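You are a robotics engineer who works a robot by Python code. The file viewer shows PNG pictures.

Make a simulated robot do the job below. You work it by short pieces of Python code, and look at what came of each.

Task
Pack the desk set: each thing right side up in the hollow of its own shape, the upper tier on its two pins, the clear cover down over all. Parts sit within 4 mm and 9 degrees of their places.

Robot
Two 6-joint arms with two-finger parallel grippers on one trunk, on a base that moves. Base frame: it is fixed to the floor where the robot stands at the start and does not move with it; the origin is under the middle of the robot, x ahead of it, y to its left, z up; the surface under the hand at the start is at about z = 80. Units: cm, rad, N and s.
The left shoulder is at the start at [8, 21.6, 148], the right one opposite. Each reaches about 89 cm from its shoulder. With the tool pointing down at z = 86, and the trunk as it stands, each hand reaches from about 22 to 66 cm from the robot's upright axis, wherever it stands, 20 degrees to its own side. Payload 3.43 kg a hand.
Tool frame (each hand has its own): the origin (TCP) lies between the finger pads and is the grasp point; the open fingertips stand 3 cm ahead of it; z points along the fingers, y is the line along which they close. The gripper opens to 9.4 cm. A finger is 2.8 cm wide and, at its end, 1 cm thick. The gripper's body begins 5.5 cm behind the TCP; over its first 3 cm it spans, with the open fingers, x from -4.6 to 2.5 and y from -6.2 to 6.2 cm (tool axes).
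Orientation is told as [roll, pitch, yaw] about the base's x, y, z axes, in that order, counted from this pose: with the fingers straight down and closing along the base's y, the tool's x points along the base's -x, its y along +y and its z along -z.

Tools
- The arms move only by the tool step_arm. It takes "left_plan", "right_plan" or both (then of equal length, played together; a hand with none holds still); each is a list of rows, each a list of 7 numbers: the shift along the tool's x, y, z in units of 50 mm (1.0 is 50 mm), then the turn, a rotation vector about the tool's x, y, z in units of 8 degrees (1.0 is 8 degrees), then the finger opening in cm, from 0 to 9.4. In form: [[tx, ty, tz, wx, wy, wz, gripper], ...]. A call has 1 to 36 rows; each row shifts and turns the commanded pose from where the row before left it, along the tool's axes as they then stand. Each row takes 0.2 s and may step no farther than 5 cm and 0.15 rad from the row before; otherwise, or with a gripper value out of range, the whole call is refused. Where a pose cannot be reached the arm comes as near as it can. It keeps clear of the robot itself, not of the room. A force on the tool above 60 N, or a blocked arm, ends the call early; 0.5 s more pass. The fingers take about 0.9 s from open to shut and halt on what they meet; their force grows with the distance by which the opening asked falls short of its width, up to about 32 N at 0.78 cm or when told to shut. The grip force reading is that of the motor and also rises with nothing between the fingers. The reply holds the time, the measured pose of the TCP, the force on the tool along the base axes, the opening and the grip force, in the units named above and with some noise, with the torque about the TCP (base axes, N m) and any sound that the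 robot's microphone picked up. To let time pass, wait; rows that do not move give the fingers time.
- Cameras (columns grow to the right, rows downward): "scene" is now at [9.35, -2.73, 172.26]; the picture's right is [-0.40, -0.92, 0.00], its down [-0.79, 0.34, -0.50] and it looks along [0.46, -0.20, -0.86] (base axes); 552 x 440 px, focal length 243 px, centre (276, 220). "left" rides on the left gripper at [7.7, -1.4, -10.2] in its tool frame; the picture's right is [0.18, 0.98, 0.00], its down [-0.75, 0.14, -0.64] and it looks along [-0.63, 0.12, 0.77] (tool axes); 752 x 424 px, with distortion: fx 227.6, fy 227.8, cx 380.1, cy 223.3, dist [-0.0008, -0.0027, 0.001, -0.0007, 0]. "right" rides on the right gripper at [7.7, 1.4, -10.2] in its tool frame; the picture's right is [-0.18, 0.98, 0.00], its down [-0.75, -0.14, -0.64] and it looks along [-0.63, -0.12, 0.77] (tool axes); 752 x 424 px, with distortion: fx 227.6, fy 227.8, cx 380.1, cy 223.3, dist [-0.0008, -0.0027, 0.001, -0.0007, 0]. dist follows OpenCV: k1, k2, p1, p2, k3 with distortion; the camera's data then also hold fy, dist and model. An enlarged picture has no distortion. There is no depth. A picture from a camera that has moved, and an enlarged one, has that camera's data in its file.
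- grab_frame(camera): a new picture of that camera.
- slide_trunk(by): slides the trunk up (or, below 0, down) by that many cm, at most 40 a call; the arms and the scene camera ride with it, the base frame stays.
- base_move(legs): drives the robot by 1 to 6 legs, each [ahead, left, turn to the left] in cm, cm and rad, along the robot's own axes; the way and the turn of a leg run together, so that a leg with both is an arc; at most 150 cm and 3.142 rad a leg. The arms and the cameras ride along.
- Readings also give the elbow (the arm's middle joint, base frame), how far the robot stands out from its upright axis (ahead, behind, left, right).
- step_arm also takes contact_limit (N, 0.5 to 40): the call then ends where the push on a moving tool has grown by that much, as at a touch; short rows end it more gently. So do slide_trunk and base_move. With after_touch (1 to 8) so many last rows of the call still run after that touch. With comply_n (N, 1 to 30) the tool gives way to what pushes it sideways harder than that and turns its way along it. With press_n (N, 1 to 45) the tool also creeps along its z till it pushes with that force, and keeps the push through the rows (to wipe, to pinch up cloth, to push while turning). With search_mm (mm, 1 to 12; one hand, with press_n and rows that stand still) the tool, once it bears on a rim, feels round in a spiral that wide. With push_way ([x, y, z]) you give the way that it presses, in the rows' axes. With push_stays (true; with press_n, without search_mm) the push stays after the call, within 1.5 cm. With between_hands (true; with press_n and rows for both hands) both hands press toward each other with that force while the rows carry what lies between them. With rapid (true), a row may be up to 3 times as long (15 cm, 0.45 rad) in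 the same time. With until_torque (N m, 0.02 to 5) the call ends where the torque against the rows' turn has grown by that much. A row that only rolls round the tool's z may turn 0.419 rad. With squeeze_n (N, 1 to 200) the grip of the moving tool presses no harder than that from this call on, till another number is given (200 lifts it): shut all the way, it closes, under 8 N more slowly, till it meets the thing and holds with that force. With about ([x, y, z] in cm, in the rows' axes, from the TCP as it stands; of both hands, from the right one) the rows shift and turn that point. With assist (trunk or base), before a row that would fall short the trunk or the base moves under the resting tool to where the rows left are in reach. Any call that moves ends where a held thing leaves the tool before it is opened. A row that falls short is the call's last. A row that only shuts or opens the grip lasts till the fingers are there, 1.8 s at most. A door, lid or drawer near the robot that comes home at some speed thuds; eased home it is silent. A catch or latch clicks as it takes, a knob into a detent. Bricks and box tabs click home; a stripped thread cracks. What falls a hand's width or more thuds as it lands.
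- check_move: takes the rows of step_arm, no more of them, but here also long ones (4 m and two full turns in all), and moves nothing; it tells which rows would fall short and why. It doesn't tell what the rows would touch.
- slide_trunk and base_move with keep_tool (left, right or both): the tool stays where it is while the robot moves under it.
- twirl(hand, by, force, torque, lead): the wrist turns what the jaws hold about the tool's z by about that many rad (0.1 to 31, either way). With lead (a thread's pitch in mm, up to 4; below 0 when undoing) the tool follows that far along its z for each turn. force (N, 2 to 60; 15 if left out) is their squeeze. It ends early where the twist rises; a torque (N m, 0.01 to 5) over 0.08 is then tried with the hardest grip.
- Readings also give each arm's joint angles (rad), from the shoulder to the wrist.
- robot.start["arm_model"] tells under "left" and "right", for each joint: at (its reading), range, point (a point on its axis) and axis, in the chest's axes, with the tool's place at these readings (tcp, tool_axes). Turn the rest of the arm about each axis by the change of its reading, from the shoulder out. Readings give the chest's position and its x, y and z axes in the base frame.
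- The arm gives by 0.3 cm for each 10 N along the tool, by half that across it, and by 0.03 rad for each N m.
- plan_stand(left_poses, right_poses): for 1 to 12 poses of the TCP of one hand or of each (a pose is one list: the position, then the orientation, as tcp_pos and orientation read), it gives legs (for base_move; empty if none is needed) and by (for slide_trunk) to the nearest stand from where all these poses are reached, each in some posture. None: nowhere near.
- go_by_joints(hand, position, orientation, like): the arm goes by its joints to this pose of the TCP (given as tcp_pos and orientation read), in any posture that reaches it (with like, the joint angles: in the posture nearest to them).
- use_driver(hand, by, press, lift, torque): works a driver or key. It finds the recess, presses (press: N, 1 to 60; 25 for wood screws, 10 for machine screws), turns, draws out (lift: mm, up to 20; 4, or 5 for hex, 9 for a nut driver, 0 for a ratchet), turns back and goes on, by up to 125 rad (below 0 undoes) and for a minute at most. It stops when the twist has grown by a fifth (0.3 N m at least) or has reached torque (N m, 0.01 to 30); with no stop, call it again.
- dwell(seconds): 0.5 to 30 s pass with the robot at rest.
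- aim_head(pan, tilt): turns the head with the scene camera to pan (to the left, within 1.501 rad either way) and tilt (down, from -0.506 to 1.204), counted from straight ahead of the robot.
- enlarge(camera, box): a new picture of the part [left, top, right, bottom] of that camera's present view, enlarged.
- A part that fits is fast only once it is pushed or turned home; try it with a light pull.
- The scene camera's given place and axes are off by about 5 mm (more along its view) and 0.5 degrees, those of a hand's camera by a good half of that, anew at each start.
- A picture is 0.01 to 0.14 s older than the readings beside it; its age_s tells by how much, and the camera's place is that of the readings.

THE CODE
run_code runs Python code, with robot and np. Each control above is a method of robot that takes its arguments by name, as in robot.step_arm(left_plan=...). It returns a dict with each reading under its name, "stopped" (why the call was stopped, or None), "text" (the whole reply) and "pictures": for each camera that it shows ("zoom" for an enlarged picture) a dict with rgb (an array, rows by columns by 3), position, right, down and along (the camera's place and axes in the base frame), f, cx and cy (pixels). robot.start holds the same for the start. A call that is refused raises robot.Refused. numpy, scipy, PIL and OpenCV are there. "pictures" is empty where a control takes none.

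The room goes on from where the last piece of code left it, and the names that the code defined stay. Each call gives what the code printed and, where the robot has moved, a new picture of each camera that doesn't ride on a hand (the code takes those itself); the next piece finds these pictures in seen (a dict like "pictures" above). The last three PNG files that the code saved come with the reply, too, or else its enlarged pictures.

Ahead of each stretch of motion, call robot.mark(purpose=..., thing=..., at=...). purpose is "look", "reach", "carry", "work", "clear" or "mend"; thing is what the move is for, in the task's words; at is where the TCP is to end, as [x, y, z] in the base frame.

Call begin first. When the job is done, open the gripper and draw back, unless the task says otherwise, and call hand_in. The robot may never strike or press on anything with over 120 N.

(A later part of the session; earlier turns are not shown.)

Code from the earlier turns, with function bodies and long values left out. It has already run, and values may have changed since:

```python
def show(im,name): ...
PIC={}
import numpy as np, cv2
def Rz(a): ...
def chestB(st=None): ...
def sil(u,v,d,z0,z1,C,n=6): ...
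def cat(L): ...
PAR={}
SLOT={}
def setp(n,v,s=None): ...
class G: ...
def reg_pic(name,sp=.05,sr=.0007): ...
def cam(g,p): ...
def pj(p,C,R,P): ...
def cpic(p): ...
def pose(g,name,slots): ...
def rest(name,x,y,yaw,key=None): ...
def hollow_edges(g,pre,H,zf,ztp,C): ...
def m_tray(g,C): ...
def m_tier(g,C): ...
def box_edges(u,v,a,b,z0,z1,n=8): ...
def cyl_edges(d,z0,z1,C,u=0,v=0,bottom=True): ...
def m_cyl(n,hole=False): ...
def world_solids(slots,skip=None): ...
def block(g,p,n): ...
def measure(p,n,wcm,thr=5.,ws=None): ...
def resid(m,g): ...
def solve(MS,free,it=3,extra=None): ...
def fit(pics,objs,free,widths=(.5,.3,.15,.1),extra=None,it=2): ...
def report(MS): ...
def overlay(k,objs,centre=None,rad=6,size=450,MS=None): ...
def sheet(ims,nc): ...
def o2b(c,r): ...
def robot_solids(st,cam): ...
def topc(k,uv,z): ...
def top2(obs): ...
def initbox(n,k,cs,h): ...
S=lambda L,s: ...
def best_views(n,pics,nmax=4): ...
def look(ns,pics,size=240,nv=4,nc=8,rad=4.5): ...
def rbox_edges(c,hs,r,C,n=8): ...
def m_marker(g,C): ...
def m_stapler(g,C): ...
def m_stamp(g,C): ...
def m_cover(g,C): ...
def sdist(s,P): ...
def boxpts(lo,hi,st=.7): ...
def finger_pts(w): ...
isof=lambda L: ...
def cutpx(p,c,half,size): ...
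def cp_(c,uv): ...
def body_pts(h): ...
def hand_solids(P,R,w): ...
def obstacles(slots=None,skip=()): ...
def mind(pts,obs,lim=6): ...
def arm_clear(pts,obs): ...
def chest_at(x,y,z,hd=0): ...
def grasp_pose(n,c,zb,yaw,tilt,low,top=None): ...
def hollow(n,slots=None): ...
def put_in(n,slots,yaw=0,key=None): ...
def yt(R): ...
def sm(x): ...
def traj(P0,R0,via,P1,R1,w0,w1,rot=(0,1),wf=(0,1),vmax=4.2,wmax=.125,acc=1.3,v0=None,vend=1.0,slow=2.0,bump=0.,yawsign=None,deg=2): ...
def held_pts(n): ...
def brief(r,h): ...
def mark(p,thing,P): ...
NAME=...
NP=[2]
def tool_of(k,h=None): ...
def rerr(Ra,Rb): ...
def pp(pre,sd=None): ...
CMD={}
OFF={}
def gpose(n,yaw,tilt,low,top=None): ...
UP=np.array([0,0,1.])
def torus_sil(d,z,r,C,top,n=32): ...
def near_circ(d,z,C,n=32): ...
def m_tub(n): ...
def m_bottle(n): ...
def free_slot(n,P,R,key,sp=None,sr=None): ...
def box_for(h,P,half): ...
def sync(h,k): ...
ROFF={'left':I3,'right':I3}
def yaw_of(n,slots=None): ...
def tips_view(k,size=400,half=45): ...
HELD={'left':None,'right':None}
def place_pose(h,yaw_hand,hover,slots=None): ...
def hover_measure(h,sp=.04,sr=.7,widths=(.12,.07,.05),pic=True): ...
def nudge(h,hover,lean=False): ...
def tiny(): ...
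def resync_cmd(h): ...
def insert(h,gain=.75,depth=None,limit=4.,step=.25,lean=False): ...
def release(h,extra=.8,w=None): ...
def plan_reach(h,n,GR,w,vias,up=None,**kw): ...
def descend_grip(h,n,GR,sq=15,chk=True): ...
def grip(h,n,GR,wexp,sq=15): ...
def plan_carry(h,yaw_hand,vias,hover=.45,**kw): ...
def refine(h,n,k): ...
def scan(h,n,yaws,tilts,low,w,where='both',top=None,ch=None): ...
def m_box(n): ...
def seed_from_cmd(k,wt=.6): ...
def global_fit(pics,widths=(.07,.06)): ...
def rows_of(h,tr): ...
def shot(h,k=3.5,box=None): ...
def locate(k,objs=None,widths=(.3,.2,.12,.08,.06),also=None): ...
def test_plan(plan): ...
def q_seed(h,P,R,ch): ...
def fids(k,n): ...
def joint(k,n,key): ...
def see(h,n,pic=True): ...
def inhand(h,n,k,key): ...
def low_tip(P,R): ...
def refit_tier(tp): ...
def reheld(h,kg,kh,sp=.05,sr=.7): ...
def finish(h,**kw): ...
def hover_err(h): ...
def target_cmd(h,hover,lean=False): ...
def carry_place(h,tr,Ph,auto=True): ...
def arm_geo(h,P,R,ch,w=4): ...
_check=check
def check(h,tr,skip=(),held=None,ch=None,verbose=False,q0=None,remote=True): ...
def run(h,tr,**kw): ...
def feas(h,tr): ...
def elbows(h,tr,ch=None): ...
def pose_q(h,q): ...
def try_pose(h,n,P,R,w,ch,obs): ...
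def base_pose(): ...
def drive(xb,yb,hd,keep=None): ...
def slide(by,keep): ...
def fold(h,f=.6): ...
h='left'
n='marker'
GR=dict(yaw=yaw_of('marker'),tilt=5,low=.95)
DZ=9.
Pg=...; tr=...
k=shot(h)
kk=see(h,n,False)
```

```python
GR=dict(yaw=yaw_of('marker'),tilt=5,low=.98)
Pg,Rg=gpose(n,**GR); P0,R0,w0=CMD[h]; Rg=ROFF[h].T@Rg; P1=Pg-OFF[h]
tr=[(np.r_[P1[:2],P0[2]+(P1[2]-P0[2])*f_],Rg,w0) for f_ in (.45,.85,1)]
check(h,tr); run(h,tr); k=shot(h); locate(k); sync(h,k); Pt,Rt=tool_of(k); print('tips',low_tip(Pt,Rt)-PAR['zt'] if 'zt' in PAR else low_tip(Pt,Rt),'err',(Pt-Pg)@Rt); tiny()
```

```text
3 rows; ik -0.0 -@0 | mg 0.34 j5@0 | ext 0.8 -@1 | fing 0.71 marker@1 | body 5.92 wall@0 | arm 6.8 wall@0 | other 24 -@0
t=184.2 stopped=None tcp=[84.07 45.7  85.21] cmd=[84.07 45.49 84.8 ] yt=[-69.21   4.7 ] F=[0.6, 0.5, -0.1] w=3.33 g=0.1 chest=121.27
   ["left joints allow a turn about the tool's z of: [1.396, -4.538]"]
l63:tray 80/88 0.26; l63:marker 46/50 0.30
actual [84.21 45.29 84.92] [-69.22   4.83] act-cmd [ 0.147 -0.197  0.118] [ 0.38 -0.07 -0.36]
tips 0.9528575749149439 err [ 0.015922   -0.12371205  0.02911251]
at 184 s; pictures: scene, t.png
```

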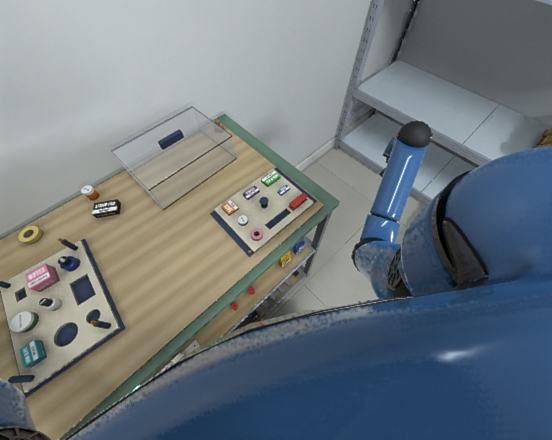

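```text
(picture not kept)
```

```python
P0,R0,w0=CMD[h]; r=run(h,[(P0,R0,0.)],squeeze_n=15); assert abs(r[h+'_width']-2.2)<.4
kg=shot(h); inhand(h,n,kg,f'{n}@g{NP[0]}')
show(overlay(kg,[n],pose(G(),n,SLOT)[0]+UP,rad=6.5,size=900),'g.png')
```

```text
t=185.6 stopped=None tcp=[83.9  45.6  85.26] cmd=[84.07 45.49 84.8 ] yt=[-68.83   5.33] F=[-0.2, 0.4, 0.8] w=2.14 g=15.9 chest=121.27
   ["left joints allow a turn about the tool's z of: [1.396, -4.538]"]
l64:tray 86/97 0.23; l64:marker 26/26 1.33
 moved by [-0.173 -0.003  0.   ] [0.   0.   0.11]
actual [84.23 45.33 84.92] [-68.94   5.25] act-cmd [ 0.163 -0.163  0.118] [-0.13  0.08 -0.08]
 in tool [ 0.241 -0.047  4.056] yaw rel -0.08 tips above its bottom 0.945
at 186 s; pictures: scene, g.png
```

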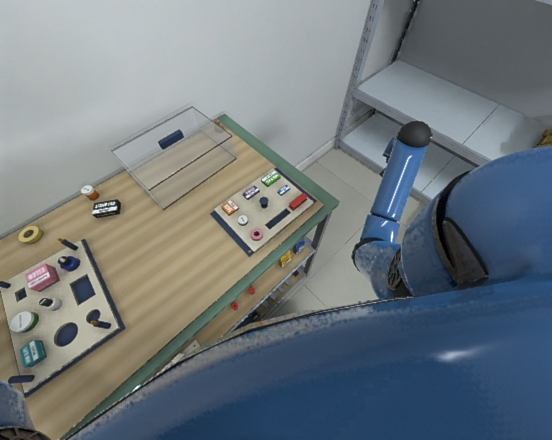

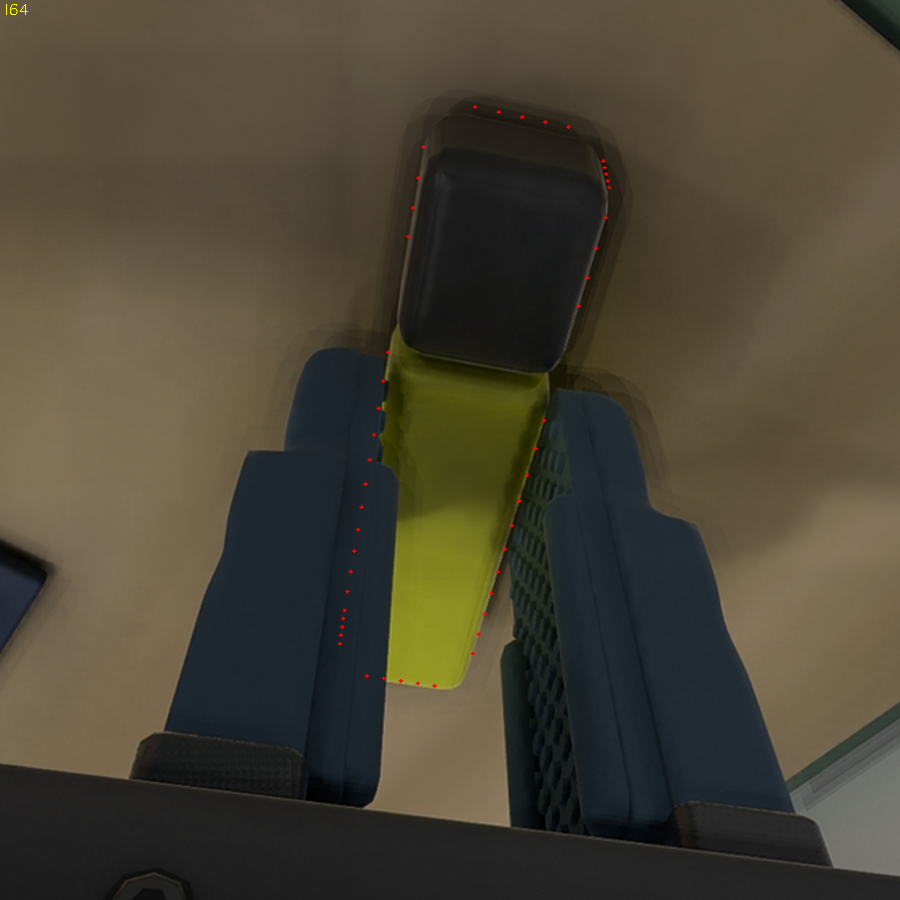

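```python
key=SLOT[n][1]; P1,R1=pose(G(),n,SLOT); p0=pose(G(),n,PIC[kk]['slots'])[0]; d=(P1-p0)@R1[:,0]; print('along',d)
PAR[key+'.x']-=d*R1[0,0]; PAR[key+'.y']-=d*R1[1,0]
MS,sd=fit([kg],[n],lambda x:x.startswith(key+'.'),(.05,.04)); report(MS)
P1,R1=pose(G(),n,SLOT); Pt,Rt=tool_of(kg); HELD[h]=(n,(P1-Pt)@Rt,Rt.T@R1)+HELD[h][3:]; print(' in tool',np.round(HELD[h][1],3),'along',(P1-p0)@R1[:,0],'yaw rel',yaw_of(n)-yt(Rt)[0])
Ph,Rh=place_pose(h,-91.1,-.8); mark('carry',NAME[n],Ph); slide(9.,None)
k=hover_measure(h,sp=.03,sr=.4,widths=(.07,.05),pic=False)
show(overlay(k,[n],pose(G(),n,SLOT)[0]+UP,rad=6.5,size=900),'g.png')
```

```text
along -0.05890297240807551
l64:marker 20/26 0.05
 in tool [ 0.173 -0.045  4.062] along 0.009820320709841813 yaw rel -0.14514075113835645
t=187.3 stopped=None tcp=[84.11 45.56 94.2 ] cmd=[84.07 45.49 93.8 ] yt=[-68.83   5.21] F=[0.0, -0.2, -0.3] w=2.14 g=15.6 chest=129.97
t=187.3 stopped=None tcp=[ 30.66 -71.35  95.2 ] cmd=[ 31. -72.  95.] yt=[-75.29  31.28] F=[-0.3, 0.6, 0.6] w=3.51 g=0.1 chest=129.97
l65:tray 249/274 0.12; l65:tier 44/44 0.14
 held resid 1.81 -> l65:marker 29/31 0.58
 slip(tool) [-0.027 -0.021  0.005] [-0.0956286   0.20757021  0.06833579]
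actual [84.18 45.34 93.85] [-68.89   5.28] act-cmd [ 0.117 -0.152  0.049] [-0.13  0.01 -0.02]
 marker bottom - hollow floor [40.902 74.148  8.532] above rim 7.734 yaw err 22.0 lean [-0.09 -0.23]
at 187 s; pictures: scene, g.png
```

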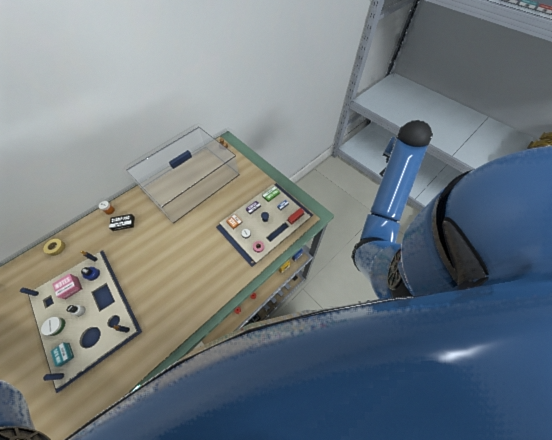

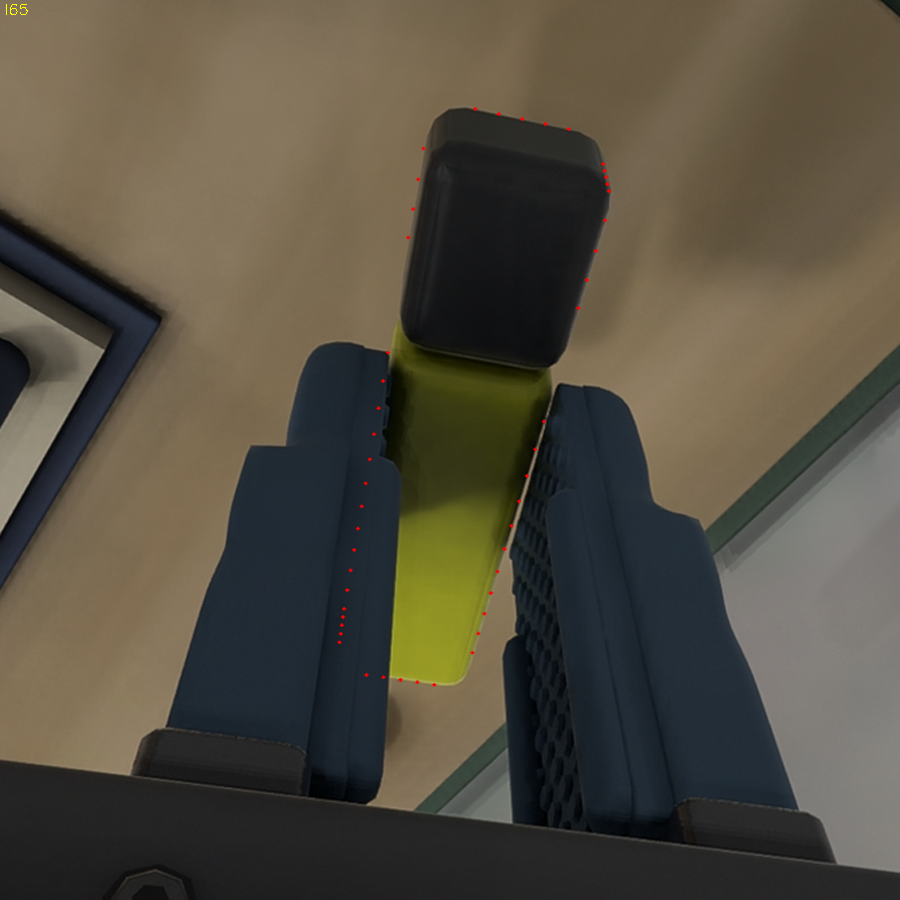

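```python
best=None
for bump in (0,6,12,18,24):
  for x1,z1 in ((80,95),(83,95)):
    tr,Ph=plan_carry(h,-91.1,[('w',x1+2,38,z1),('w',x1-2,17,z1+.3),('w',63,-6,93),('w',51,-22,90.5),('b',1.2,1.2,2.6),('b',0,0,.9)],hover=.5,vmax=4.6,bump=bump,rot=(.05,.9),v0=1.6)
    print(bump,x1,end=' ')
    try: check(h,tr,held=HELD[h]); print('ok')
    except Exception as e: print('fail')
tiny()
```

```text
0 80 25 rows; ik -3.94 -@11 | mg 0.0 j5@5 | ext 1.5 -@0 | fing 1.46 tier@24 | body 6 -@0 | arm 7.2 wall@0 | other 15.93 arm@24 | held 0.53 tier@24
  held: [6, 6, 5.86, 4.57, 4.38, 5.58, 3.44, 2.19, 2.03, 4.72, 6, 4.45, 2.84, 5.4, 6, 6, 4.67, 4.1, 2.38, 0.89, 1.51, 1.92, 1.21, 0.89, 0.53]
left hand would fall short: row 6, 7, 8, 9, 10, 11, 12, 13, 14, 15, 16 (row 6: joint 5 at its end (1 is at the shoulder); short by 1.0 cm and 0.0 rad; another posture of the arm reaches the last pose; with assist the robot looks for a place from which the rows are in reach)
fail
0 83 25 rows; ik -3.56 -@12 | mg 0.0 j5@7 | ext 1.2 -@0 | fing 1.46 tier@24 | body 5.78 wall@2 | arm 6.7 wall@1 | other 15.93 arm@24 | held 0.53 tier@24
  held: [6, 6, 6, 5.91, 5.69, 6, 5.41, 3.08, 2.35, 4.79, 6, 4.18, 2.04, 4.76, 6, 6, 4.72, 4.15, 2.58, 0.92, 1.43, 1.95, 1.22, 0.89, 0.53]
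left hand would fall short: row 8, 9, 10, 11, 12, 13, 14, 15 (row 8: joint 5 at its end (1 is at the shoulder); short by 2.1 cm and 0.017 rad; another posture of the arm reaches the last pose; with assist the robot looks for a place from which the rows are in reach)
fail
6 80 25 rows; ik -2.69 -@11 | mg 0.0 j5@5 | ext 1.5 -@0 | fing 1.46 tier@24 | body 6 -@0 | arm 6.8 tray@9 | other 15.93 arm@24 | held 0.53 tier@24
  held: [6, 6, 5.84, 4.55, 4.34, 5.6, 3.48, 2.08, 1.75, 4.87, 6, 4.08, 2.71, 5.37, 6, 6, 4.81, 4.14, 2.46, 0.9, 1.47, 1.93, 1.21, 0.89, 0.53]
left hand would fall short: row 7, 8, 9, 10, 11, 12, 13, 14, 15, 16 (row 7: joint 5 at its end (1 is at the shoulder); short by 4.5 cm and 0.035 rad; another posture of the arm reaches the last pose; with assist the robot looks for a place from which the rows are in reach)
fail
6 83 25 rows; ik -2.38 -@13 | mg 0.0 j5@7 | ext 1.2 -@0 | fing 1.46 tier@24 | body 5.78 wall@2 | arm 6.7 wall@1 | other 15.93 arm@24 | held 0.53 tier@24
  held: [6, 6, 6, 5.89, 5.69, 6, 5.43, 2.94, 2.29, 5.02, 6, 3.8, 1.86, 4.74, 6, 6, 4.86, 4.19, 2.66, 0.93, 1.39, 1.97, 1.22, 0.89, 0.53]
left hand would fall short: row 9, 10, 11, 12, 13, 14, 15, 16 (row 9: joint 5 at its end (1 is at the shoulder); short by 4.5 cm and 0.035 rad; another posture of the arm reaches the last pose; with assist the robot looks for a place from which the rows are in reach)
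fail
12 80 25 rows; ik -1.3 -@10 | mg 0.0 j5@5 | ext 1.5 -@0 | fing 1.46 tier@24 | body 6 -@0 | arm 6.5 tray@9 | other 15.93 arm@24 | held 0.53 tier@24
  held: [6, 6, 5.79, 4.5, 4.35, 5.58, 3.53, 1.93, 1.59, 5.05, 6, 3.76, 2.63, 5.33, 6, 6, 4.99, 4.21, 2.71, 0.94, 1.38, 1.97, 1.22, 0.89, 0.53]
left hand would fall short: row 7, 8, 9, 10, 11, 12, 13, 14, 15, 16, 17 (row 7: joint 5 at its end (1 is at the shoulder); short by 4.2 cm and 0.035 rad; another posture of the arm reaches the last pose; with assist the robot looks for a place from which the rows are in reach)
fail
12 83 26 rows; ik -1.28 -@15 | mg 0.0 j5@9 | ext 1.2 -@0 | fing 1.46 tier@25 | body 5.78 wall@2 | arm 6.7 wall@1 | other 15.93 arm@25 | held 0.53 tier@25
  held: [6, 6, 6, 6.0, 5.52, 6, 6, 3.63, 1.75, 4.05, 6, 4.94, 1.96, 3.11, 5.93, 6, 5.96, 4.77, 4.0, 2.14, 0.85, 1.6, 1.87, 1.2, 0.89, 0.53]
left hand would fall short: row 10, 12, 13, 14, 16 (row 10: joint 5 at its end (1 is at the shoulder); short by 1.1 cm and 0.017 rad; another posture of the arm reaches the last pose; with assist the robot looks for a place from which the rows are in reach)
fail
18 80 26 rows; ik -0.53 -@17 | mg 0.0 j5@6 | ext 1.5 -@0 | fing 1.46 tier@25 | body 6 -@0 | arm 6.2 tray@9 | other 15.93 arm@25 | held 0.53 tier@25
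  held: [6, 6, 5.87, 4.56, 4.18, 6, 4.11, 2.24, 1.22, 3.64, 6, 5.02, 2.14, 3.84, 6, 6, 6, 4.89, 4.11, 2.31, 0.88, 1.53, 1.91, 1.21, 0.89, 0.53]
left hand would fall short: row 7, 8, 16 (row 7: joint 5 at its end (1 is at the shoulder); short by 1.1 cm and 0.017 rad; another posture of the arm reaches the last pose; with assist the robot looks for a place from which the rows are in reach)
fail
18 83 26 rows; ik -0.59 -@17 | mg 0.0 j5@14 | ext 1.2 -@0 | fing 1.46 tier@25 | body 5.78 wall@2 | arm 6.4 tray@10 | other 15.93 arm@25 | held 0.53 tier@25
  held: [6, 6, 6, 5.91, 5.57, 6, 6, 3.6, 1.75, 4.29, 6, 4.73, 1.7, 3.08, 5.86, 6, 6, 4.95, 4.15, 2.49, 0.91, 1.46, 1.94, 1.21, 0.89, 0.53]
left hand would fall short: row 15, 17 (row 15: joint 5 at its end (1 is at the shoulder); short by 1.0 cm and 0.017 rad; another posture of the arm reaches the last pose; with assist the robot looks for a place from which the rows are in reach)
fail
24 80 26 rows; ik -0.14 -@18 | mg 0.0 j5@6 | ext 1.5 -@0 | fing 1.46 tier@25 | body 6 -@0 | arm 6.1 tray@9 | other 15.93 arm@25 | held 0.53 tier@25
  held: [6, 6, 5.76, 4.47, 4.22, 5.99, 4.1, 2.17, 1.02, 3.75, 6, 4.95, 1.98, 3.81, 6, 6, 6, 5.11, 4.23, 2.81, 0.96, 1.33, 1.99, 1.23, 0.9, 0.53]
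left hand would fall short: row 18 (row 18: joint 5 at its end (1 is at the shoulder); short by 0.9 cm and 0.017 rad; another posture of the arm reaches the last pose; with assist the robot looks for a place from which the rows are in reach)
fail
24 83 27 rows; ik -0.19 -@18 | mg 0.0 j5@17 | ext 1.2 -@0 | fing 1.46 tier@26 | body 5.78 wall@2 | arm 6.2 tray@10 | other 15.93 arm@26 | held 0.53 tier@26
  held: [6, 6, 6, 5.96, 5.47, 6, 6, 4.29, 1.91, 3.39, 6, 6, 3.0, 1.56, 4.28, 6, 6, 6, 4.89, 4.05, 2.25, 0.87, 1.55, 1.9, 1.2, 0.89, 0.53]
left hand would fall short: row 19 (row 19: joint 5 at its end (1 is at the shoulder); short by 2.8 cm and 0.052 rad; another posture of the arm reaches the last pose; with assist the robot looks for a place from which the rows are in reach)
fail
at 187 s; pictures: scene, t.png
```

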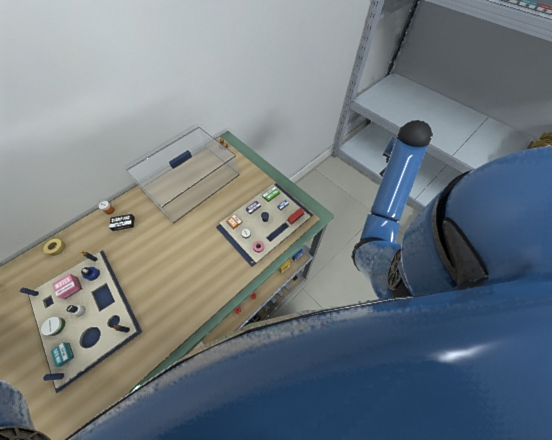

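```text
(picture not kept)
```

```python
c0,Rc=chestB(); hd=np.arctan2(Rc[1,0],Rc[0,0])
for z in (135,137,139):
    ch=chest_at(c0[0],c0[1],z,hd); print('trunk',z)
    scan(h,'tape',[3],[22,26,30],1.05,5.2,'pick',ch=ch); scan(h,'tape',[-85,-60,-30,0],[22,28],1.05,5.2,'place',ch=ch)
    P,R=place_pose(h,-91.1,-.8); print('marker',try_pose(h,'marker',P,R,2.2,ch,obstacles()))
```

```text
trunk 135
pick  3 22 OK  ext 65.5 mg 0.77(j3) chest 1.43 q1 0.71 fing (4.85, 'wall') body (3.11, 'tray') arm (9.2, 'wall')
pick  3 26 OK  ext 64.6 mg 0.86(j3) chest 1.44 q1 0.65 fing (4.81, 'wall') body (2.9, 'tray') arm (10.6, 'wall')
pick  3 30 OK  ext 63.7 mg 0.93(j3) chest 1.45 q1 0.59 fing (4.77, 'wall') body (2.66, 'tray') arm (10.0, 'tray')
place -85 22 NO  ext 46.3 mg 0.00(j5) chest 1.87 q1 -0.00 fing (2.43, 'fluid') body (3.83, 'tray') arm (11.2, 'tray')
place -85 28 NO  ext 47.6 mg 0.00(j5) chest 1.93 q1 0.02 fing (2.49, 'fluid') body (3.06, 'tray') arm (10.3, 'tray')
place -60 22 OK  ext 43.8 mg 0.14(j5) chest 1.90 q1 -0.09 fing (1.33, 'clips') body (3.68, 'tray') arm (11.7, 'tray')
place -60 28 OK  ext 44.5 mg 0.15(j5) chest 1.96 q1 -0.10 fing (1.26, 'clips') body (2.85, 'tray') arm (10.9, 'tray')
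place -30 22 OK  ext 41.0 mg 0.34(j5) chest 1.86 q1 -0.21 fing (-0.03, 'clips') body (3.8, 'tray') arm (12.5, 'tray')
place -30 28 OK  ext 41.0 mg 0.41(j5) chest 1.93 q1 -0.24 fing (-0.09, 'clips') body (3.1, 'tray') arm (11.9, 'tray')
place 0 22 OK  ext 39.2 mg 0.42(j3) chest 1.74 q1 -0.28 fing (0.11, 'clips') body (2.93, 'tray') arm (11.6, 'tray')
place 0 28 OK  ext 38.7 mg 0.40(j3) chest 1.77 q1 -0.34 fing (0.11, 'clips') body (2.77, 'tray') arm (11.5, 'tray')
marker OK  ext 59.0 mg 0.36(j5) chest 0.18 q1 0.46 fing (1.85, 'tier') body (5.68, 'tier') arm (15.3, 'tier')
trunk 137
pick  3 22 OK  ext 66.5 mg 0.66(j3) chest 1.43 q1 0.73 fing (4.85, 'wall') body (3.11, 'tray') arm (9.2, 'wall')
pick  3 26 OK  ext 65.6 mg 0.76(j3) chest 1.44 q1 0.66 fing (4.81, 'wall') body (2.9, 'tray') arm (10.6, 'wall')
pick  3 30 OK  ext 64.8 mg 0.84(j3) chest 1.45 q1 0.61 fing (4.77, 'wall') body (2.66, 'tray') arm (10.0, 'tray')
place -85 22 OK  ext 47.7 mg 0.05(j5) chest 1.87 q1 -0.01 fing (2.43, 'fluid') body (3.83, 'tray') arm (11.5, 'tray')
place -85 28 OK  ext 49.0 mg 0.03(j5) chest 1.92 q1 0.01 fing (2.49, 'fluid') body (3.06, 'tray') arm (10.6, 'tray')
place -60 22 OK  ext 45.2 mg 0.20(j5) chest 1.90 q1 -0.10 fing (1.33, 'clips') body (3.68, 'tray') arm (11.9, 'tray')
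place -60 28 OK  ext 45.9 mg 0.21(j5) chest 1.96 q1 -0.10 fing (1.26, 'clips') body (2.85, 'tray') arm (11.0, 'tray')
place -30 22 OK  ext 42.5 mg 0.41(j5) chest 1.86 q1 -0.22 fing (-0.03, 'clips') body (3.8, 'tray') arm (12.6, 'tray')
place -30 28 OK  ext 42.5 mg 0.47(j5) chest 1.93 q1 -0.25 fing (-0.09, 'clips') body (3.1, 'tray') arm (11.9, 'tray')
place 0 22 OK  ext 40.8 mg 0.48(j3) chest 1.74 q1 -0.29 fing (0.11, 'clips') body (2.93, 'tray') arm (11.8, 'tray')
place 0 28 OK  ext 40.4 mg 0.46(j3) chest 1.77 q1 -0.35 fing (0.11, 'clips') body (2.77, 'tray') arm (11.5, 'tray')
marker OK  ext 60.0 mg 0.42(j5) chest 0.18 q1 0.46 fing (1.85, 'tier') body (5.68, 'tier') arm (15.3, 'tier')
trunk 139
pick  3 22 OK  ext 67.5 mg 0.51(j3) chest 1.42 q1 0.78 fing (4.85, 'wall') body (3.11, 'tray') arm (9.2, 'wall')
pick  3 26 OK  ext 66.6 mg 0.64(j3) chest 1.44 q1 0.69 fing (4.81, 'wall') body (2.9, 'tray') arm (10.6, 'wall')
pick  3 30 OK  ext 65.8 mg 0.73(j3) chest 1.45 q1 0.63 fing (4.77, 'wall') body (2.66, 'tray') arm (10.0, 'tray')
place -85 22 OK  ext 49.0 mg 0.11(j5) chest 1.87 q1 -0.02 fing (2.43, 'fluid') body (3.83, 'tray') arm (11.8, 'tray')
place -85 28 OK  ext 50.3 mg 0.08(j5) chest 1.92 q1 0.01 fing (2.49, 'fluid') body (3.06, 'tray') arm (10.8, 'tray')
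place -60 22 OK  ext 46.7 mg 0.26(j5) chest 1.90 q1 -0.11 fing (1.33, 'clips') body (3.68, 'tray') arm (11.9, 'tray')
place -60 28 OK  ext 47.4 mg 0.26(j5) chest 1.96 q1 -0.11 fing (1.26, 'clips') body (2.85, 'tray') arm (11.0, 'tray')
place -30 22 OK  ext 44.0 mg 0.47(j5) chest 1.86 q1 -0.22 fing (-0.03, 'clips') body (3.8, 'tray') arm (12.6, 'tray')
place -30 28 OK  ext 44.1 mg 0.52(j5) chest 1.93 q1 -0.25 fing (-0.09, 'clips') body (3.1, 'tray') arm (11.9, 'tray')
place 0 22 OK  ext 42.4 mg 0.54(j3) chest 1.74 q1 -0.30 fing (0.11, 'clips') body (2.93, 'tray') arm (11.9, 'tray')
place 0 28 OK  ext 42.0 mg 0.52(j3) chest 1.77 q1 -0.35 fing (0.11, 'clips') body (2.77, 'tray') arm (11.5, 'tray')
marker OK  ext 61.1 mg 0.48(j5) chest 0.18 q1 0.46 fing (1.85, 'tier') body (5.68, 'tier') arm (15.3, 'tier')
at 187 s; pictures: none, as the robot has not moved
```

```python
ch=chest_at(c0[0],c0[1],139,hd); sv=CMD[h]; CMD[h]=(sv[0]+UP*9,sv[1],sv[2])
VI=[('w',81,37,100.5),('w',76,17,96.5),('w',62,-6,94),('w',50.5,-21.5,92),('b',1.2,1.2,3.2),('b',0,0,.9)]
for bump in (0,5,10):
    tr,Ph=plan_carry(h,-91.1,VI,hover=.5,vmax=4.6,bump=bump,rot=(.05,.9),v0=1.6)
    q=_check(h,tr,(),HELD[h],ch,False,None,False)
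CMD[h]=sv; print(np.round([np.r_[p,yt(R),w] for p,R,w in tr],1))
```

```text
25 rows; ik -0.0 -@0 | mg 0.06 j5@10 | ext 1.4 -@0 | fing 1.46 tier@24 | body 6 -@0 | arm 7.2 wall@0 | other 15.93 arm@24 | held 0.53 tier@24
  held: [6, 6, 6, 6, 6, 6, 5.15, 4.25, 3.78, 5.48, 6, 5.12, 3.94, 6, 6, 6, 5.92, 5.1, 3.33, 1.89, 2.07, 1.87, 1.15, 0.88, 0.53]
25 rows; ik -0.0 -@0 | mg 0.09 j5@7 | ext 1.4 -@0 | fing 1.46 tier@24 | body 6 -@0 | arm 7.2 wall@0 | other 15.93 arm@24 | held 0.53 tier@24
  held: [6, 6, 6, 6, 6, 6, 5.26, 4.2, 3.48, 5.46, 6, 4.8, 3.82, 6, 6, 6, 6, 5.14, 3.38, 1.9, 2.05, 1.88, 1.16, 0.88, 0.53]
25 rows; ik -0.0 -@0 | mg 0.1 j5@6 | ext 1.4 -@0 | fing 1.46 tier@24 | body 6 -@0 | arm 7.2 wall@0 | other 15.93 arm@24 | held 0.53 tier@24
  held: [6, 6, 6, 6, 6, 6, 5.37, 4.15, 3.21, 5.47, 6, 4.54, 3.72, 6, 6, 6, 6, 5.24, 3.51, 1.94, 2.01, 1.91, 1.16, 0.89, 0.53]
[[ 83.8  44.8 102.6 -68.9   5.2   0. ]
 [ 83.2  43.  102.1 -68.9   5.2   0. ]
 [ 82.2  40.  101.4 -68.9   5.2   0. ]
 [ 80.9  35.9 100.4 -69.3   5.8   0. ]
 [ 79.7  31.7  99.5 -70.    6.9   0. ]
 [ 78.6  27.6  98.6 -71.1   8.5   0. ]
 [ 77.5  23.4  97.8 -72.4  10.3   0. ]
 [ 76.1  19.4  97.1 -73.9  12.1   0. ]
 [ 74.4  15.5  96.5 -75.6  13.6   0. ]
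 [ 72.5  11.6  96.  -77.5  14.7   0. ]
 [ 70.4   7.8  95.5 -79.4  15.3   0. ]
 [ 68.1   4.1  95.1 -81.3  15.2   0. ]
 [ 65.8   0.4  94.7 -83.2  14.4   0. ]
 [ 63.5  -3.3  94.3 -84.9  13.1   0. ]
 [ 61.1  -6.9  93.9 -86.6  11.5   0. ]
 [ 58.7 -10.4  93.4 -88.    9.7   0. ]
 [ 56.1 -13.9  93.  -89.2   8.    0. ]
 [ 53.5 -17.4  92.5 -90.1   6.6   0. ]
 [ 50.7 -20.9  91.9 -90.7   5.7   0. ]
 [ 47.8 -24.2  91.  -90.9   5.5   0. ]
 [ 45.5 -26.6  90.  -90.9   5.5   0. ]
 [ 44.1 -28.   88.9 -90.9   5.5   0. ]
 [ 43.7 -28.4  88.1 -90.9   5.5   0. ]
 [ 43.4 -28.7  87.3 -90.9   5.5   0. ]
 [ 43.3 -28.8  86.6 -90.9   5.5   0. ]]
at 187 s; pictures: none, as the robot has not moved
```

```python
slide(9.,None)
VI=[('w',82,37,100),('w',77,17,96),('w',62,-6,94),('w',50.5,-21.5,92),('b',1.2,1.2,3.2),('b',0,0,.9)]
tr,Ph=plan_carry(h,-91.1,VI,hover=.5,vmax=4.6,bump=5,rot=(.05,.9),v0=1.6)
check(h,tr,held=HELD[h]); r=run(h,tr+[tr[-1]]); k=hover_measure(h,sp=.025,sr=.3,widths=(.07,.05)); print(hover_err(h))
```

```text
t=189.0 stopped=None tcp=[ 84.13  45.67 103.2 ] cmd=[ 84.07  45.49 102.8 ] yt=[-68.83   5.21] F=[-0.1, 0.0, -0.4] w=2.14 g=15.3 chest=138.94
t=189.0 stopped=None tcp=[ 30.64 -71.49 104.29] cmd=[ 31. -72. 104.] yt=[-75.29  31.28] F=[-0.6, -0.3, 0.3] w=3.51 g=0.1 chest=138.94
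25 rows; ik -0.0 -@0 | mg 0.11 j5@9 | ext 1.4 -@0 | fing 1.46 tier@24 | body 6 -@0 | arm 7.1 wall@0 | other 16.46 arm@23 | held 0.53 tier@24
  held: [6, 6, 6, 6, 6, 6, 5.04, 3.69, 2.92, 5.09, 6, 4.65, 3.54, 6, 6, 6, 6, 5.16, 3.41, 1.91, 2.04, 1.89, 1.16, 0.88, 0.53]
t=194.2 stopped=None tcp=[ 43.33 -28.78  86.96] cmd=[ 43.34 -28.75  86.59] yt=[-90.89   5.39] F=[0.0, 1.0, -0.5] w=2.14 g=15.3 chest=138.94
   ["left joints allow a turn about the tool's z of: [2.443, -3.316]"]
l66:tier 80/89 0.28; l66:stamp 11/11 0.04
 held resid 1.01 -> l66:marker 29/29 0.33
 slip(tool) [ 0.007  0.011 -0.001] [0.0428101  0.00950794 0.02601719]
actual [ 43.38 -28.97  86.77] [-90.89   5.44] act-cmd [ 0.043 -0.221  0.173] [ 0.02 -0.12 -0.01]
 marker bottom - hollow floor [ 0.016 -0.152  1.453] above rim 0.654 yaw err -0.04 lean [-0.08 -0.04]
(np.float64(0.15324009155049678), np.float64(0.0434944594278619), np.float64(0.08605016112324461), np.float64(0.6541238401384164))
at 194 s; pictures: scene, a.png
```

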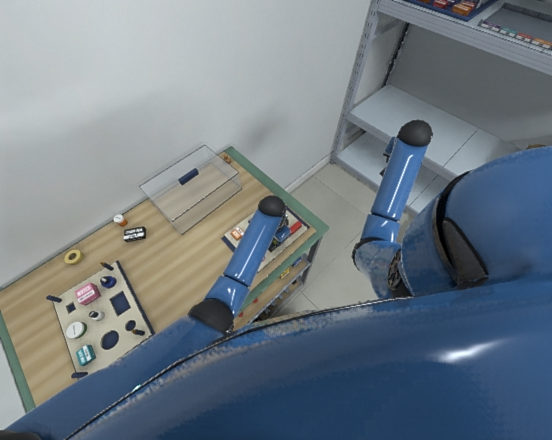

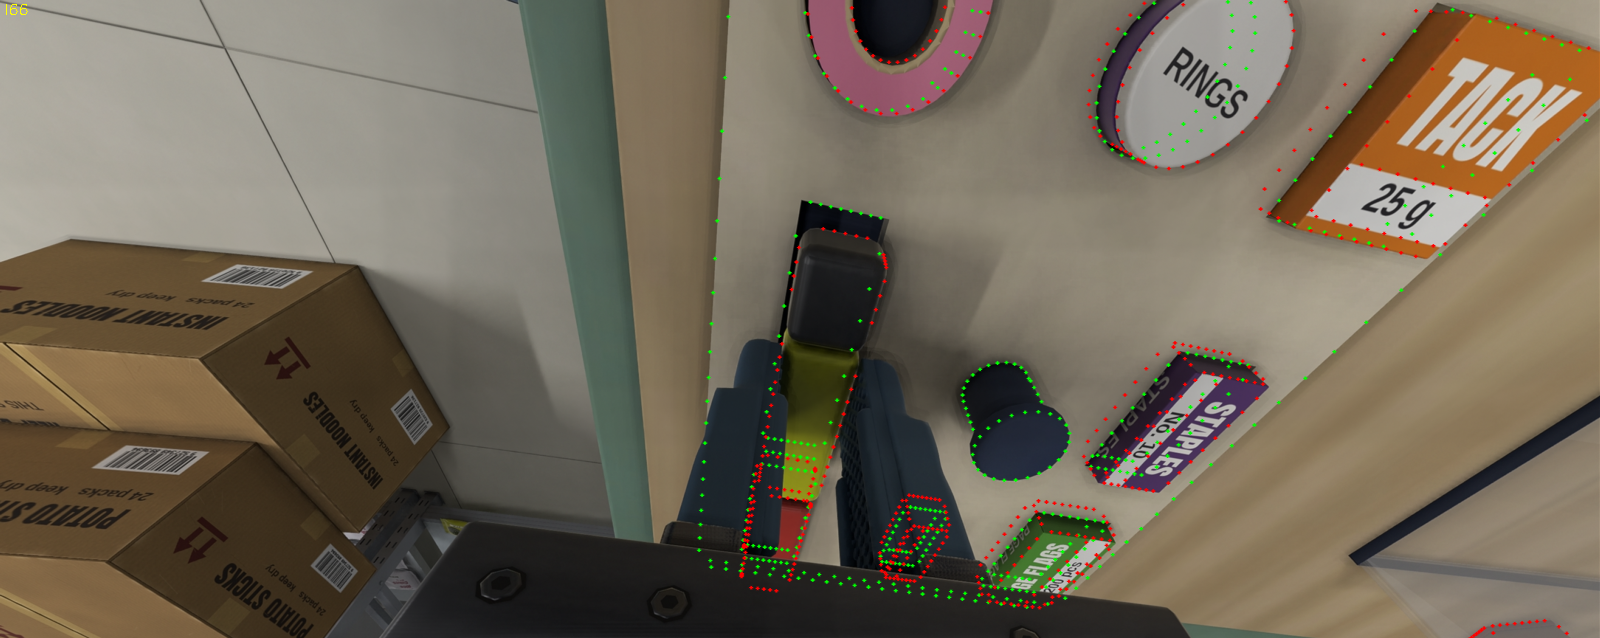

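```python
r=insert(h,depth=.75,gain=.8); k=hover_measure(h,sp=.03,sr=.5,widths=(.07,.05))
```

```text
t=195.6 stopped=stopped in row 4 (left hand): the force on the tool changed by as much as was asked; the commanded pose now lies on the row's line, as far along as the tool got tcp=[ 43.39 -28.54  86.53] cmd=[ 43.33 -28.63  85.19] yt=[-91.01   5.44] F=[-0.3, -0.2, -0.6] w=2.14 g=15.5 chest=138.93
   ["left joints allow a turn about the tool's z of: [2.443, -3.316]", "stopped in row 4 (left hand): the force on the tool changed by as much as was asked; the commanded pose now lies on the row's line, as far along as the tool got"]
  !! aim reset to the reading
l67:tier 79/90 0.25
 held resid 0.31 -> l67:marker 27/27 0.34
 slip(tool) [ 0.003  0.005 -0.002] [ 0.0762631   0.01834388 -0.0474072 ]
actual [ 43.44 -28.8   86.1 ] [-91.01   5.33] act-cmd [ 0.054  0.013 -0.121] [0.11 0.06 0.  ]
 marker bottom - hollow floor [0.067 0.028 0.791] above rim -0.008 yaw err -0.12 lean [ 0.1  -0.16]
at 196 s; pictures: scene, a.png
```

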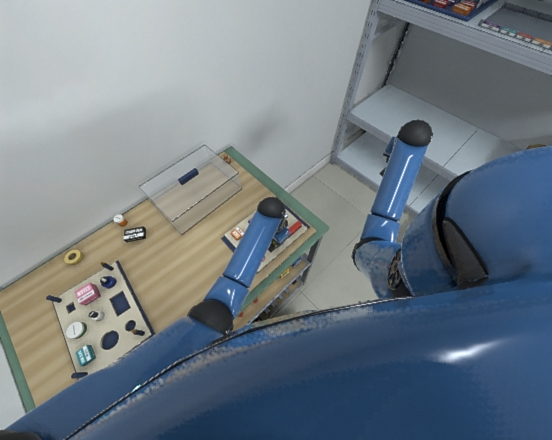

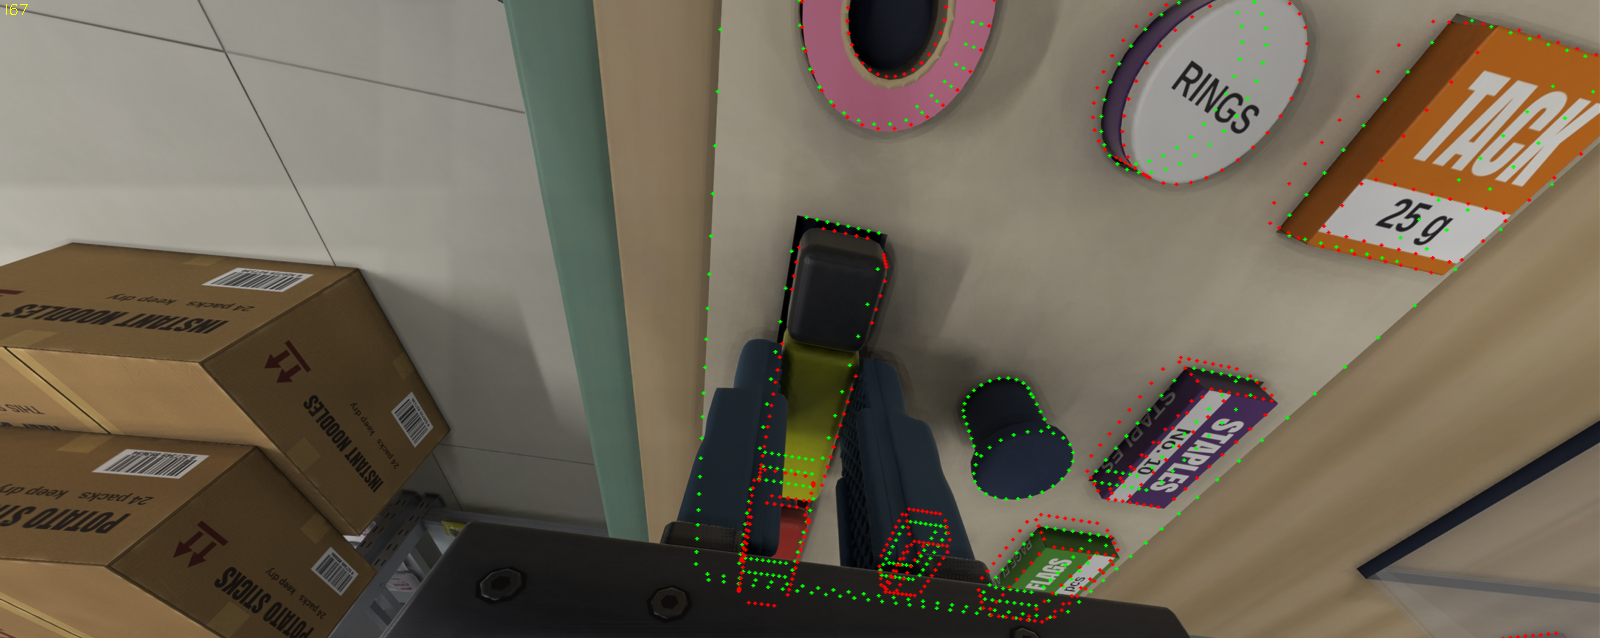

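```python
P0,R0,w0=CMD[h]; mark('carry',NAME[n],Ph-UP*1.3)
P1=P0+np.array([-.07,-.025,.1]); R1=Rz(np.radians(.1))@R0
run(h,[(P1,R1,w0),(P1,R1,w0)]); k=hover_measure(h,sp=.02,sr=.3,widths=(.07,.05),pic=False); tiny()
```

```text
t=196.0 stopped=None tcp=[ 43.42 -28.58  86.61] cmd=[ 43.31 -28.84  86.33] yt=[-90.94   5.39] F=[0.0, 0.8, -0.3] w=2.14 g=14.6 chest=138.94
   ["left joints allow a turn about the tool's z of: [2.443, -3.316]"]
l68:tier 79/90 0.23; l68:stamp 4/4 0.05
 held resid 0.39 -> l68:marker 32/32 0.28
 slip(tool) [ 0.001  0.002 -0.001] [ 0.02703025 -0.0005905  -0.03269582]
actual [ 43.45 -28.79  86.31] [-90.91   5.42] act-cmd [ 0.136  0.047 -0.017] [ 0.02 -0.07  0.  ]
 marker bottom - hollow floor [0.091 0.032 0.996] above rim 0.198 yaw err 0.02 lean [-0.   -0.08]
at 196 s; pictures: scene, t.png
```

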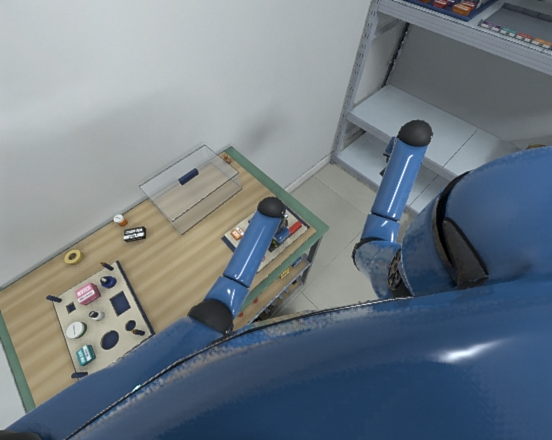

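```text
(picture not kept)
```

```python
P0,R0,w0=CMD[h]
P1=P0+np.array([-.1,-.03,-.04])
run(h,[(P1,R0,w0),(P1,R0,w0)]); k=hover_measure(h,sp=.02,sr=.3,widths=(.07,.05),pic=False); tiny()
```

```text
t=196.5 stopped=None tcp=[ 43.34 -28.66  86.61] cmd=[ 43.21 -28.87  86.29] yt=[-90.94   5.39] F=[-1.0, -0.4, 0.7] w=2.14 g=14.9 chest=138.94
   ["left joints allow a turn about the tool's z of: [2.443, -3.316]"]
l69:tier 80/91 0.23; l69:stamp 3/3 0.09
 held resid 0.27 -> l69:marker 31/31 0.24
 slip(tool) [ 0.001  0.    -0.001] [ 0.01803362 -0.0003845  -0.02178625]
actual [ 43.32 -28.84  86.26] [-90.89   5.38] act-cmd [ 0.106  0.034 -0.026] [ 0.06 -0.08  0.02]
 marker bottom - hollow floor [-0.037 -0.007  0.948] above rim 0.15 yaw err 0.05 lean [ 0.01 -0.11]
at 197 s; pictures: scene, t.png
```

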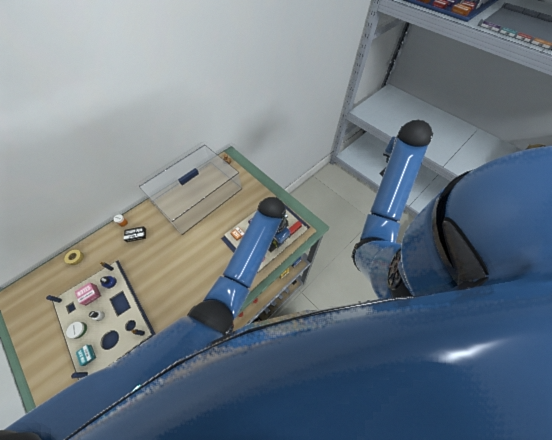

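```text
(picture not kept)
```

```python
P0,R0,w0=CMD[h]
r=run(h,[(P0-UP*z,R0,w0) for z in (.18,.4,.65,.9)],contact_limit=4.); k=hover_measure(h,sp=.03,sr=.5,widths=(.07,.05))
```

```text
t=197.6 stopped=None tcp=[ 43.28 -28.66  85.64] cmd=[ 43.21 -28.87  85.39] yt=[-90.83   5.39] F=[0.2, 0.4, 1.4] w=2.14 g=15.3 chest=138.94
   ["left joints allow a turn about the tool's z of: [2.443, -3.316]"]
l70:tier 81/90 0.24
 held resid 0.20 -> l70:marker 21/21 0.10
 slip(tool) [0.006 0.002 0.002] [ 0.00525332 -0.06032507 -0.04041396]
actual [ 43.29 -28.83  85.39] [-90.93   5.38] act-cmd [0.079 0.037 0.008] [ 0.06 -0.04 -0.02]
 marker bottom - hollow floor [-0.066  0.002  0.08 ] above rim -0.719 yaw err 0.04 lean [ 0.05 -0.05]
at 198 s; pictures: scene, a.png
```

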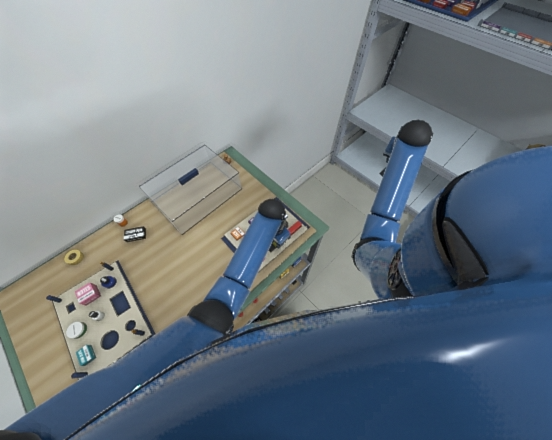

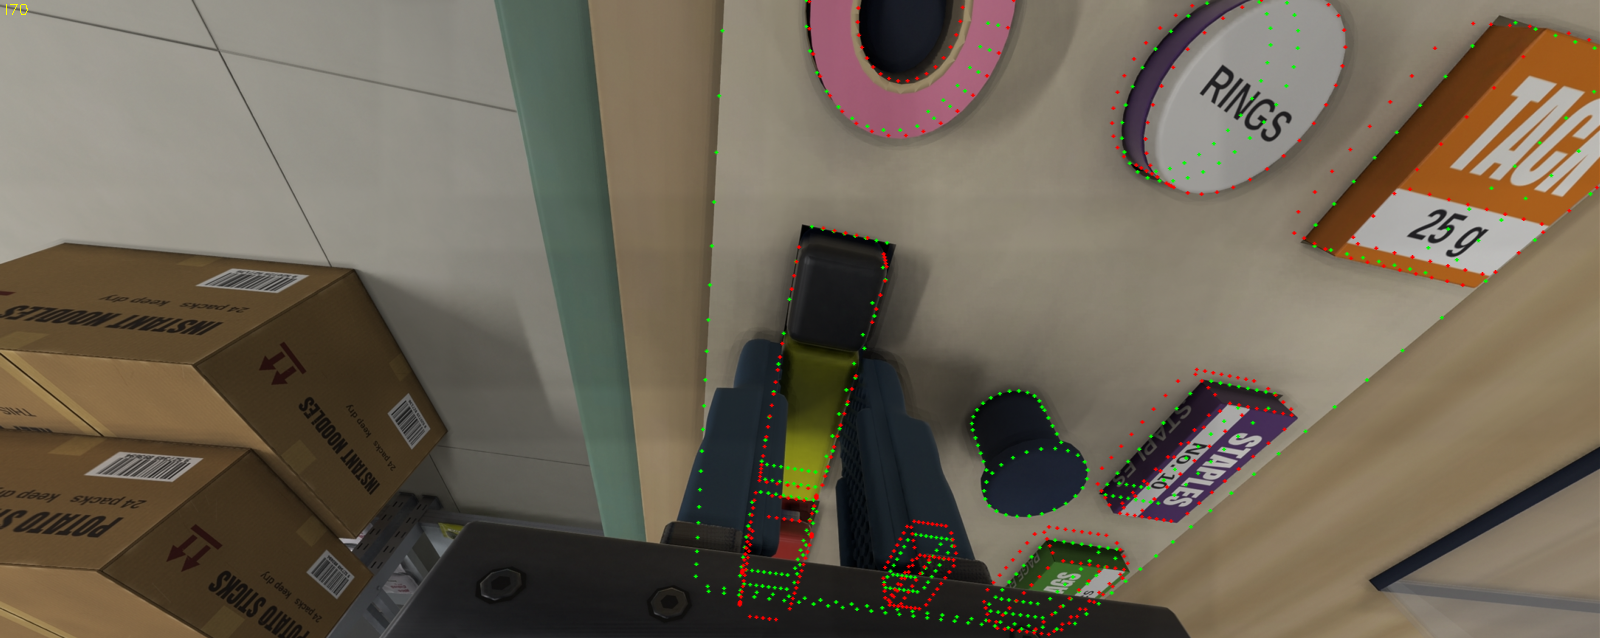

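```python
release('left',.7)
n='tape'; GR=dict(yaw=2,tilt=25,low=1.05)
for bump in (0,4,8,12):
    tr,Pg=plan_reach(h,n,GR,5.2+1.0,[('a',0,0,1.5),('a',.3,.5,5),('w',55,-13,93),('w',72,11,95.5),('w',85,24,95),('b',-.3,-.2,2.4)],rot=(.08,.88),vmax=4.7,wmax=.145,bump=bump)
    try: q=check(h,tr); print('ok',bump); break
    except Exception as e: print('fail',bump)
print(np.round([np.r_[p,yt(R),w] for p,R,w in tr],1))
```

```text
t=198.5 stopped=None tcp=[ 43.19 -28.56  85.59] cmd=[ 43.21 -28.87  85.39] yt=[-90.83   5.39] F=[0.6, -0.1, -0.5] w=2.81 g=0.0 chest=138.94
   ["left joints allow a turn about the tool's z of: [2.443, -3.316]"]
27 rows; ik -0.0 -@0 | mg 0.19 j5@6 | ext 2.3 -@26 | fing 0.48 marker@0 | body 3.6 tray@26 | arm 10.2 wall@26 | other 16.23 arm@1
ok 0
[[ 43.2 -28.9  86.2 -90.9   5.4   2.8]
 [ 43.3 -28.7  88.1 -90.9   5.4   2.8]
 [ 43.8 -28.1  89.5 -90.9   5.4   2.8]
 [ 45.2 -26.1  90.4 -90.9   5.4   2.8]
 [ 47.5 -23.1  91.2 -89.7   5.7   2.8]
 [ 49.9 -19.8  91.8 -86.4   6.4   2.8]
 [ 52.2 -16.8  92.3 -81.9   7.3   2.8]
 [ 54.2 -14.   92.7 -76.7   8.4   3. ]
 [ 56.1 -11.3  93.1 -71.1   9.6   3.3]
 [ 57.9  -8.8  93.4 -65.3  10.8   3.6]
 [ 59.7  -6.4  93.7 -59.2  12.1   3.9]
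 [ 61.4  -4.   93.9 -53.1  13.4   4.2]
 [ 63.   -1.7  94.2 -46.9  14.7   4.5]
 [ 64.7   0.6  94.4 -40.7  16.    4.7]
 [ 66.4   3.   94.6 -34.5  17.3   5. ]
 [ 68.1   5.3  94.8 -28.3  18.6   5.3]
 [ 70.    7.7  95.  -22.3  19.9   5.5]
 [ 71.9  10.1  95.2 -16.5  21.1   5.8]
 [ 74.   12.7  95.3 -11.   22.3   6.1]
 [ 76.4  15.3  95.3  -5.9  23.3   6.2]
 [ 79.1  18.1  95.2  -1.7  24.2   6.2]
 [ 82.1  21.1  94.8   1.2  24.8   6.2]
 [ 85.1  24.   93.8   2.   25.    6.2]
 [ 87.1  25.8  91.7   2.   25.    6.2]
 [ 88.3  26.8  89.4   2.   25.    6.2]
 [ 88.8  27.2  87.8   2.   25.    6.2]
 [ 88.9  27.3  87.1   2.   25.    6.2]]
at 198 s; pictures: scene
```

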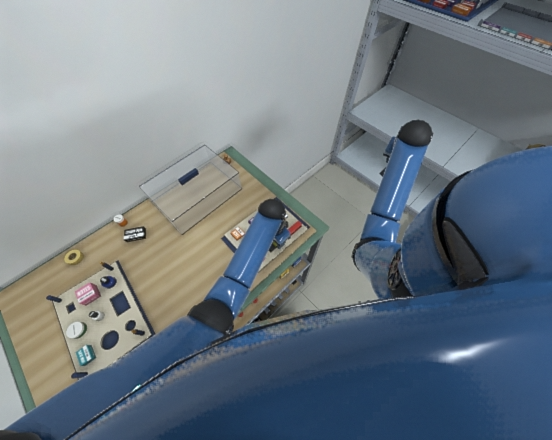

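```python
mark('reach',NAME[n],Pg); run(h,tr); kk=see(h,n,True)
```

```text
t=204.2 stopped=None tcp=[88.59 27.48 87.27] cmd=[88.92 27.33 87.06] yt=[ 2.29 24.98] F=[-1.8, 0.7, 1.3] w=6.1 g=0.1 chest=138.94
   ["left joints allow a turn about the tool's z of: [2.793, -2.967]"]
l71:glue 55/55 0.63; l71:tape 79/91 0.16
 tape vs before [ 0.029 -0.049  0.   ] [0.   0.   5.98]
actual [88.92 27.47 86.99] [ 2.19 25.03] act-cmd [ 0.002  0.136 -0.069] [ 0.29 -0.02  0.19]
at 204 s; pictures: scene, a.png
```

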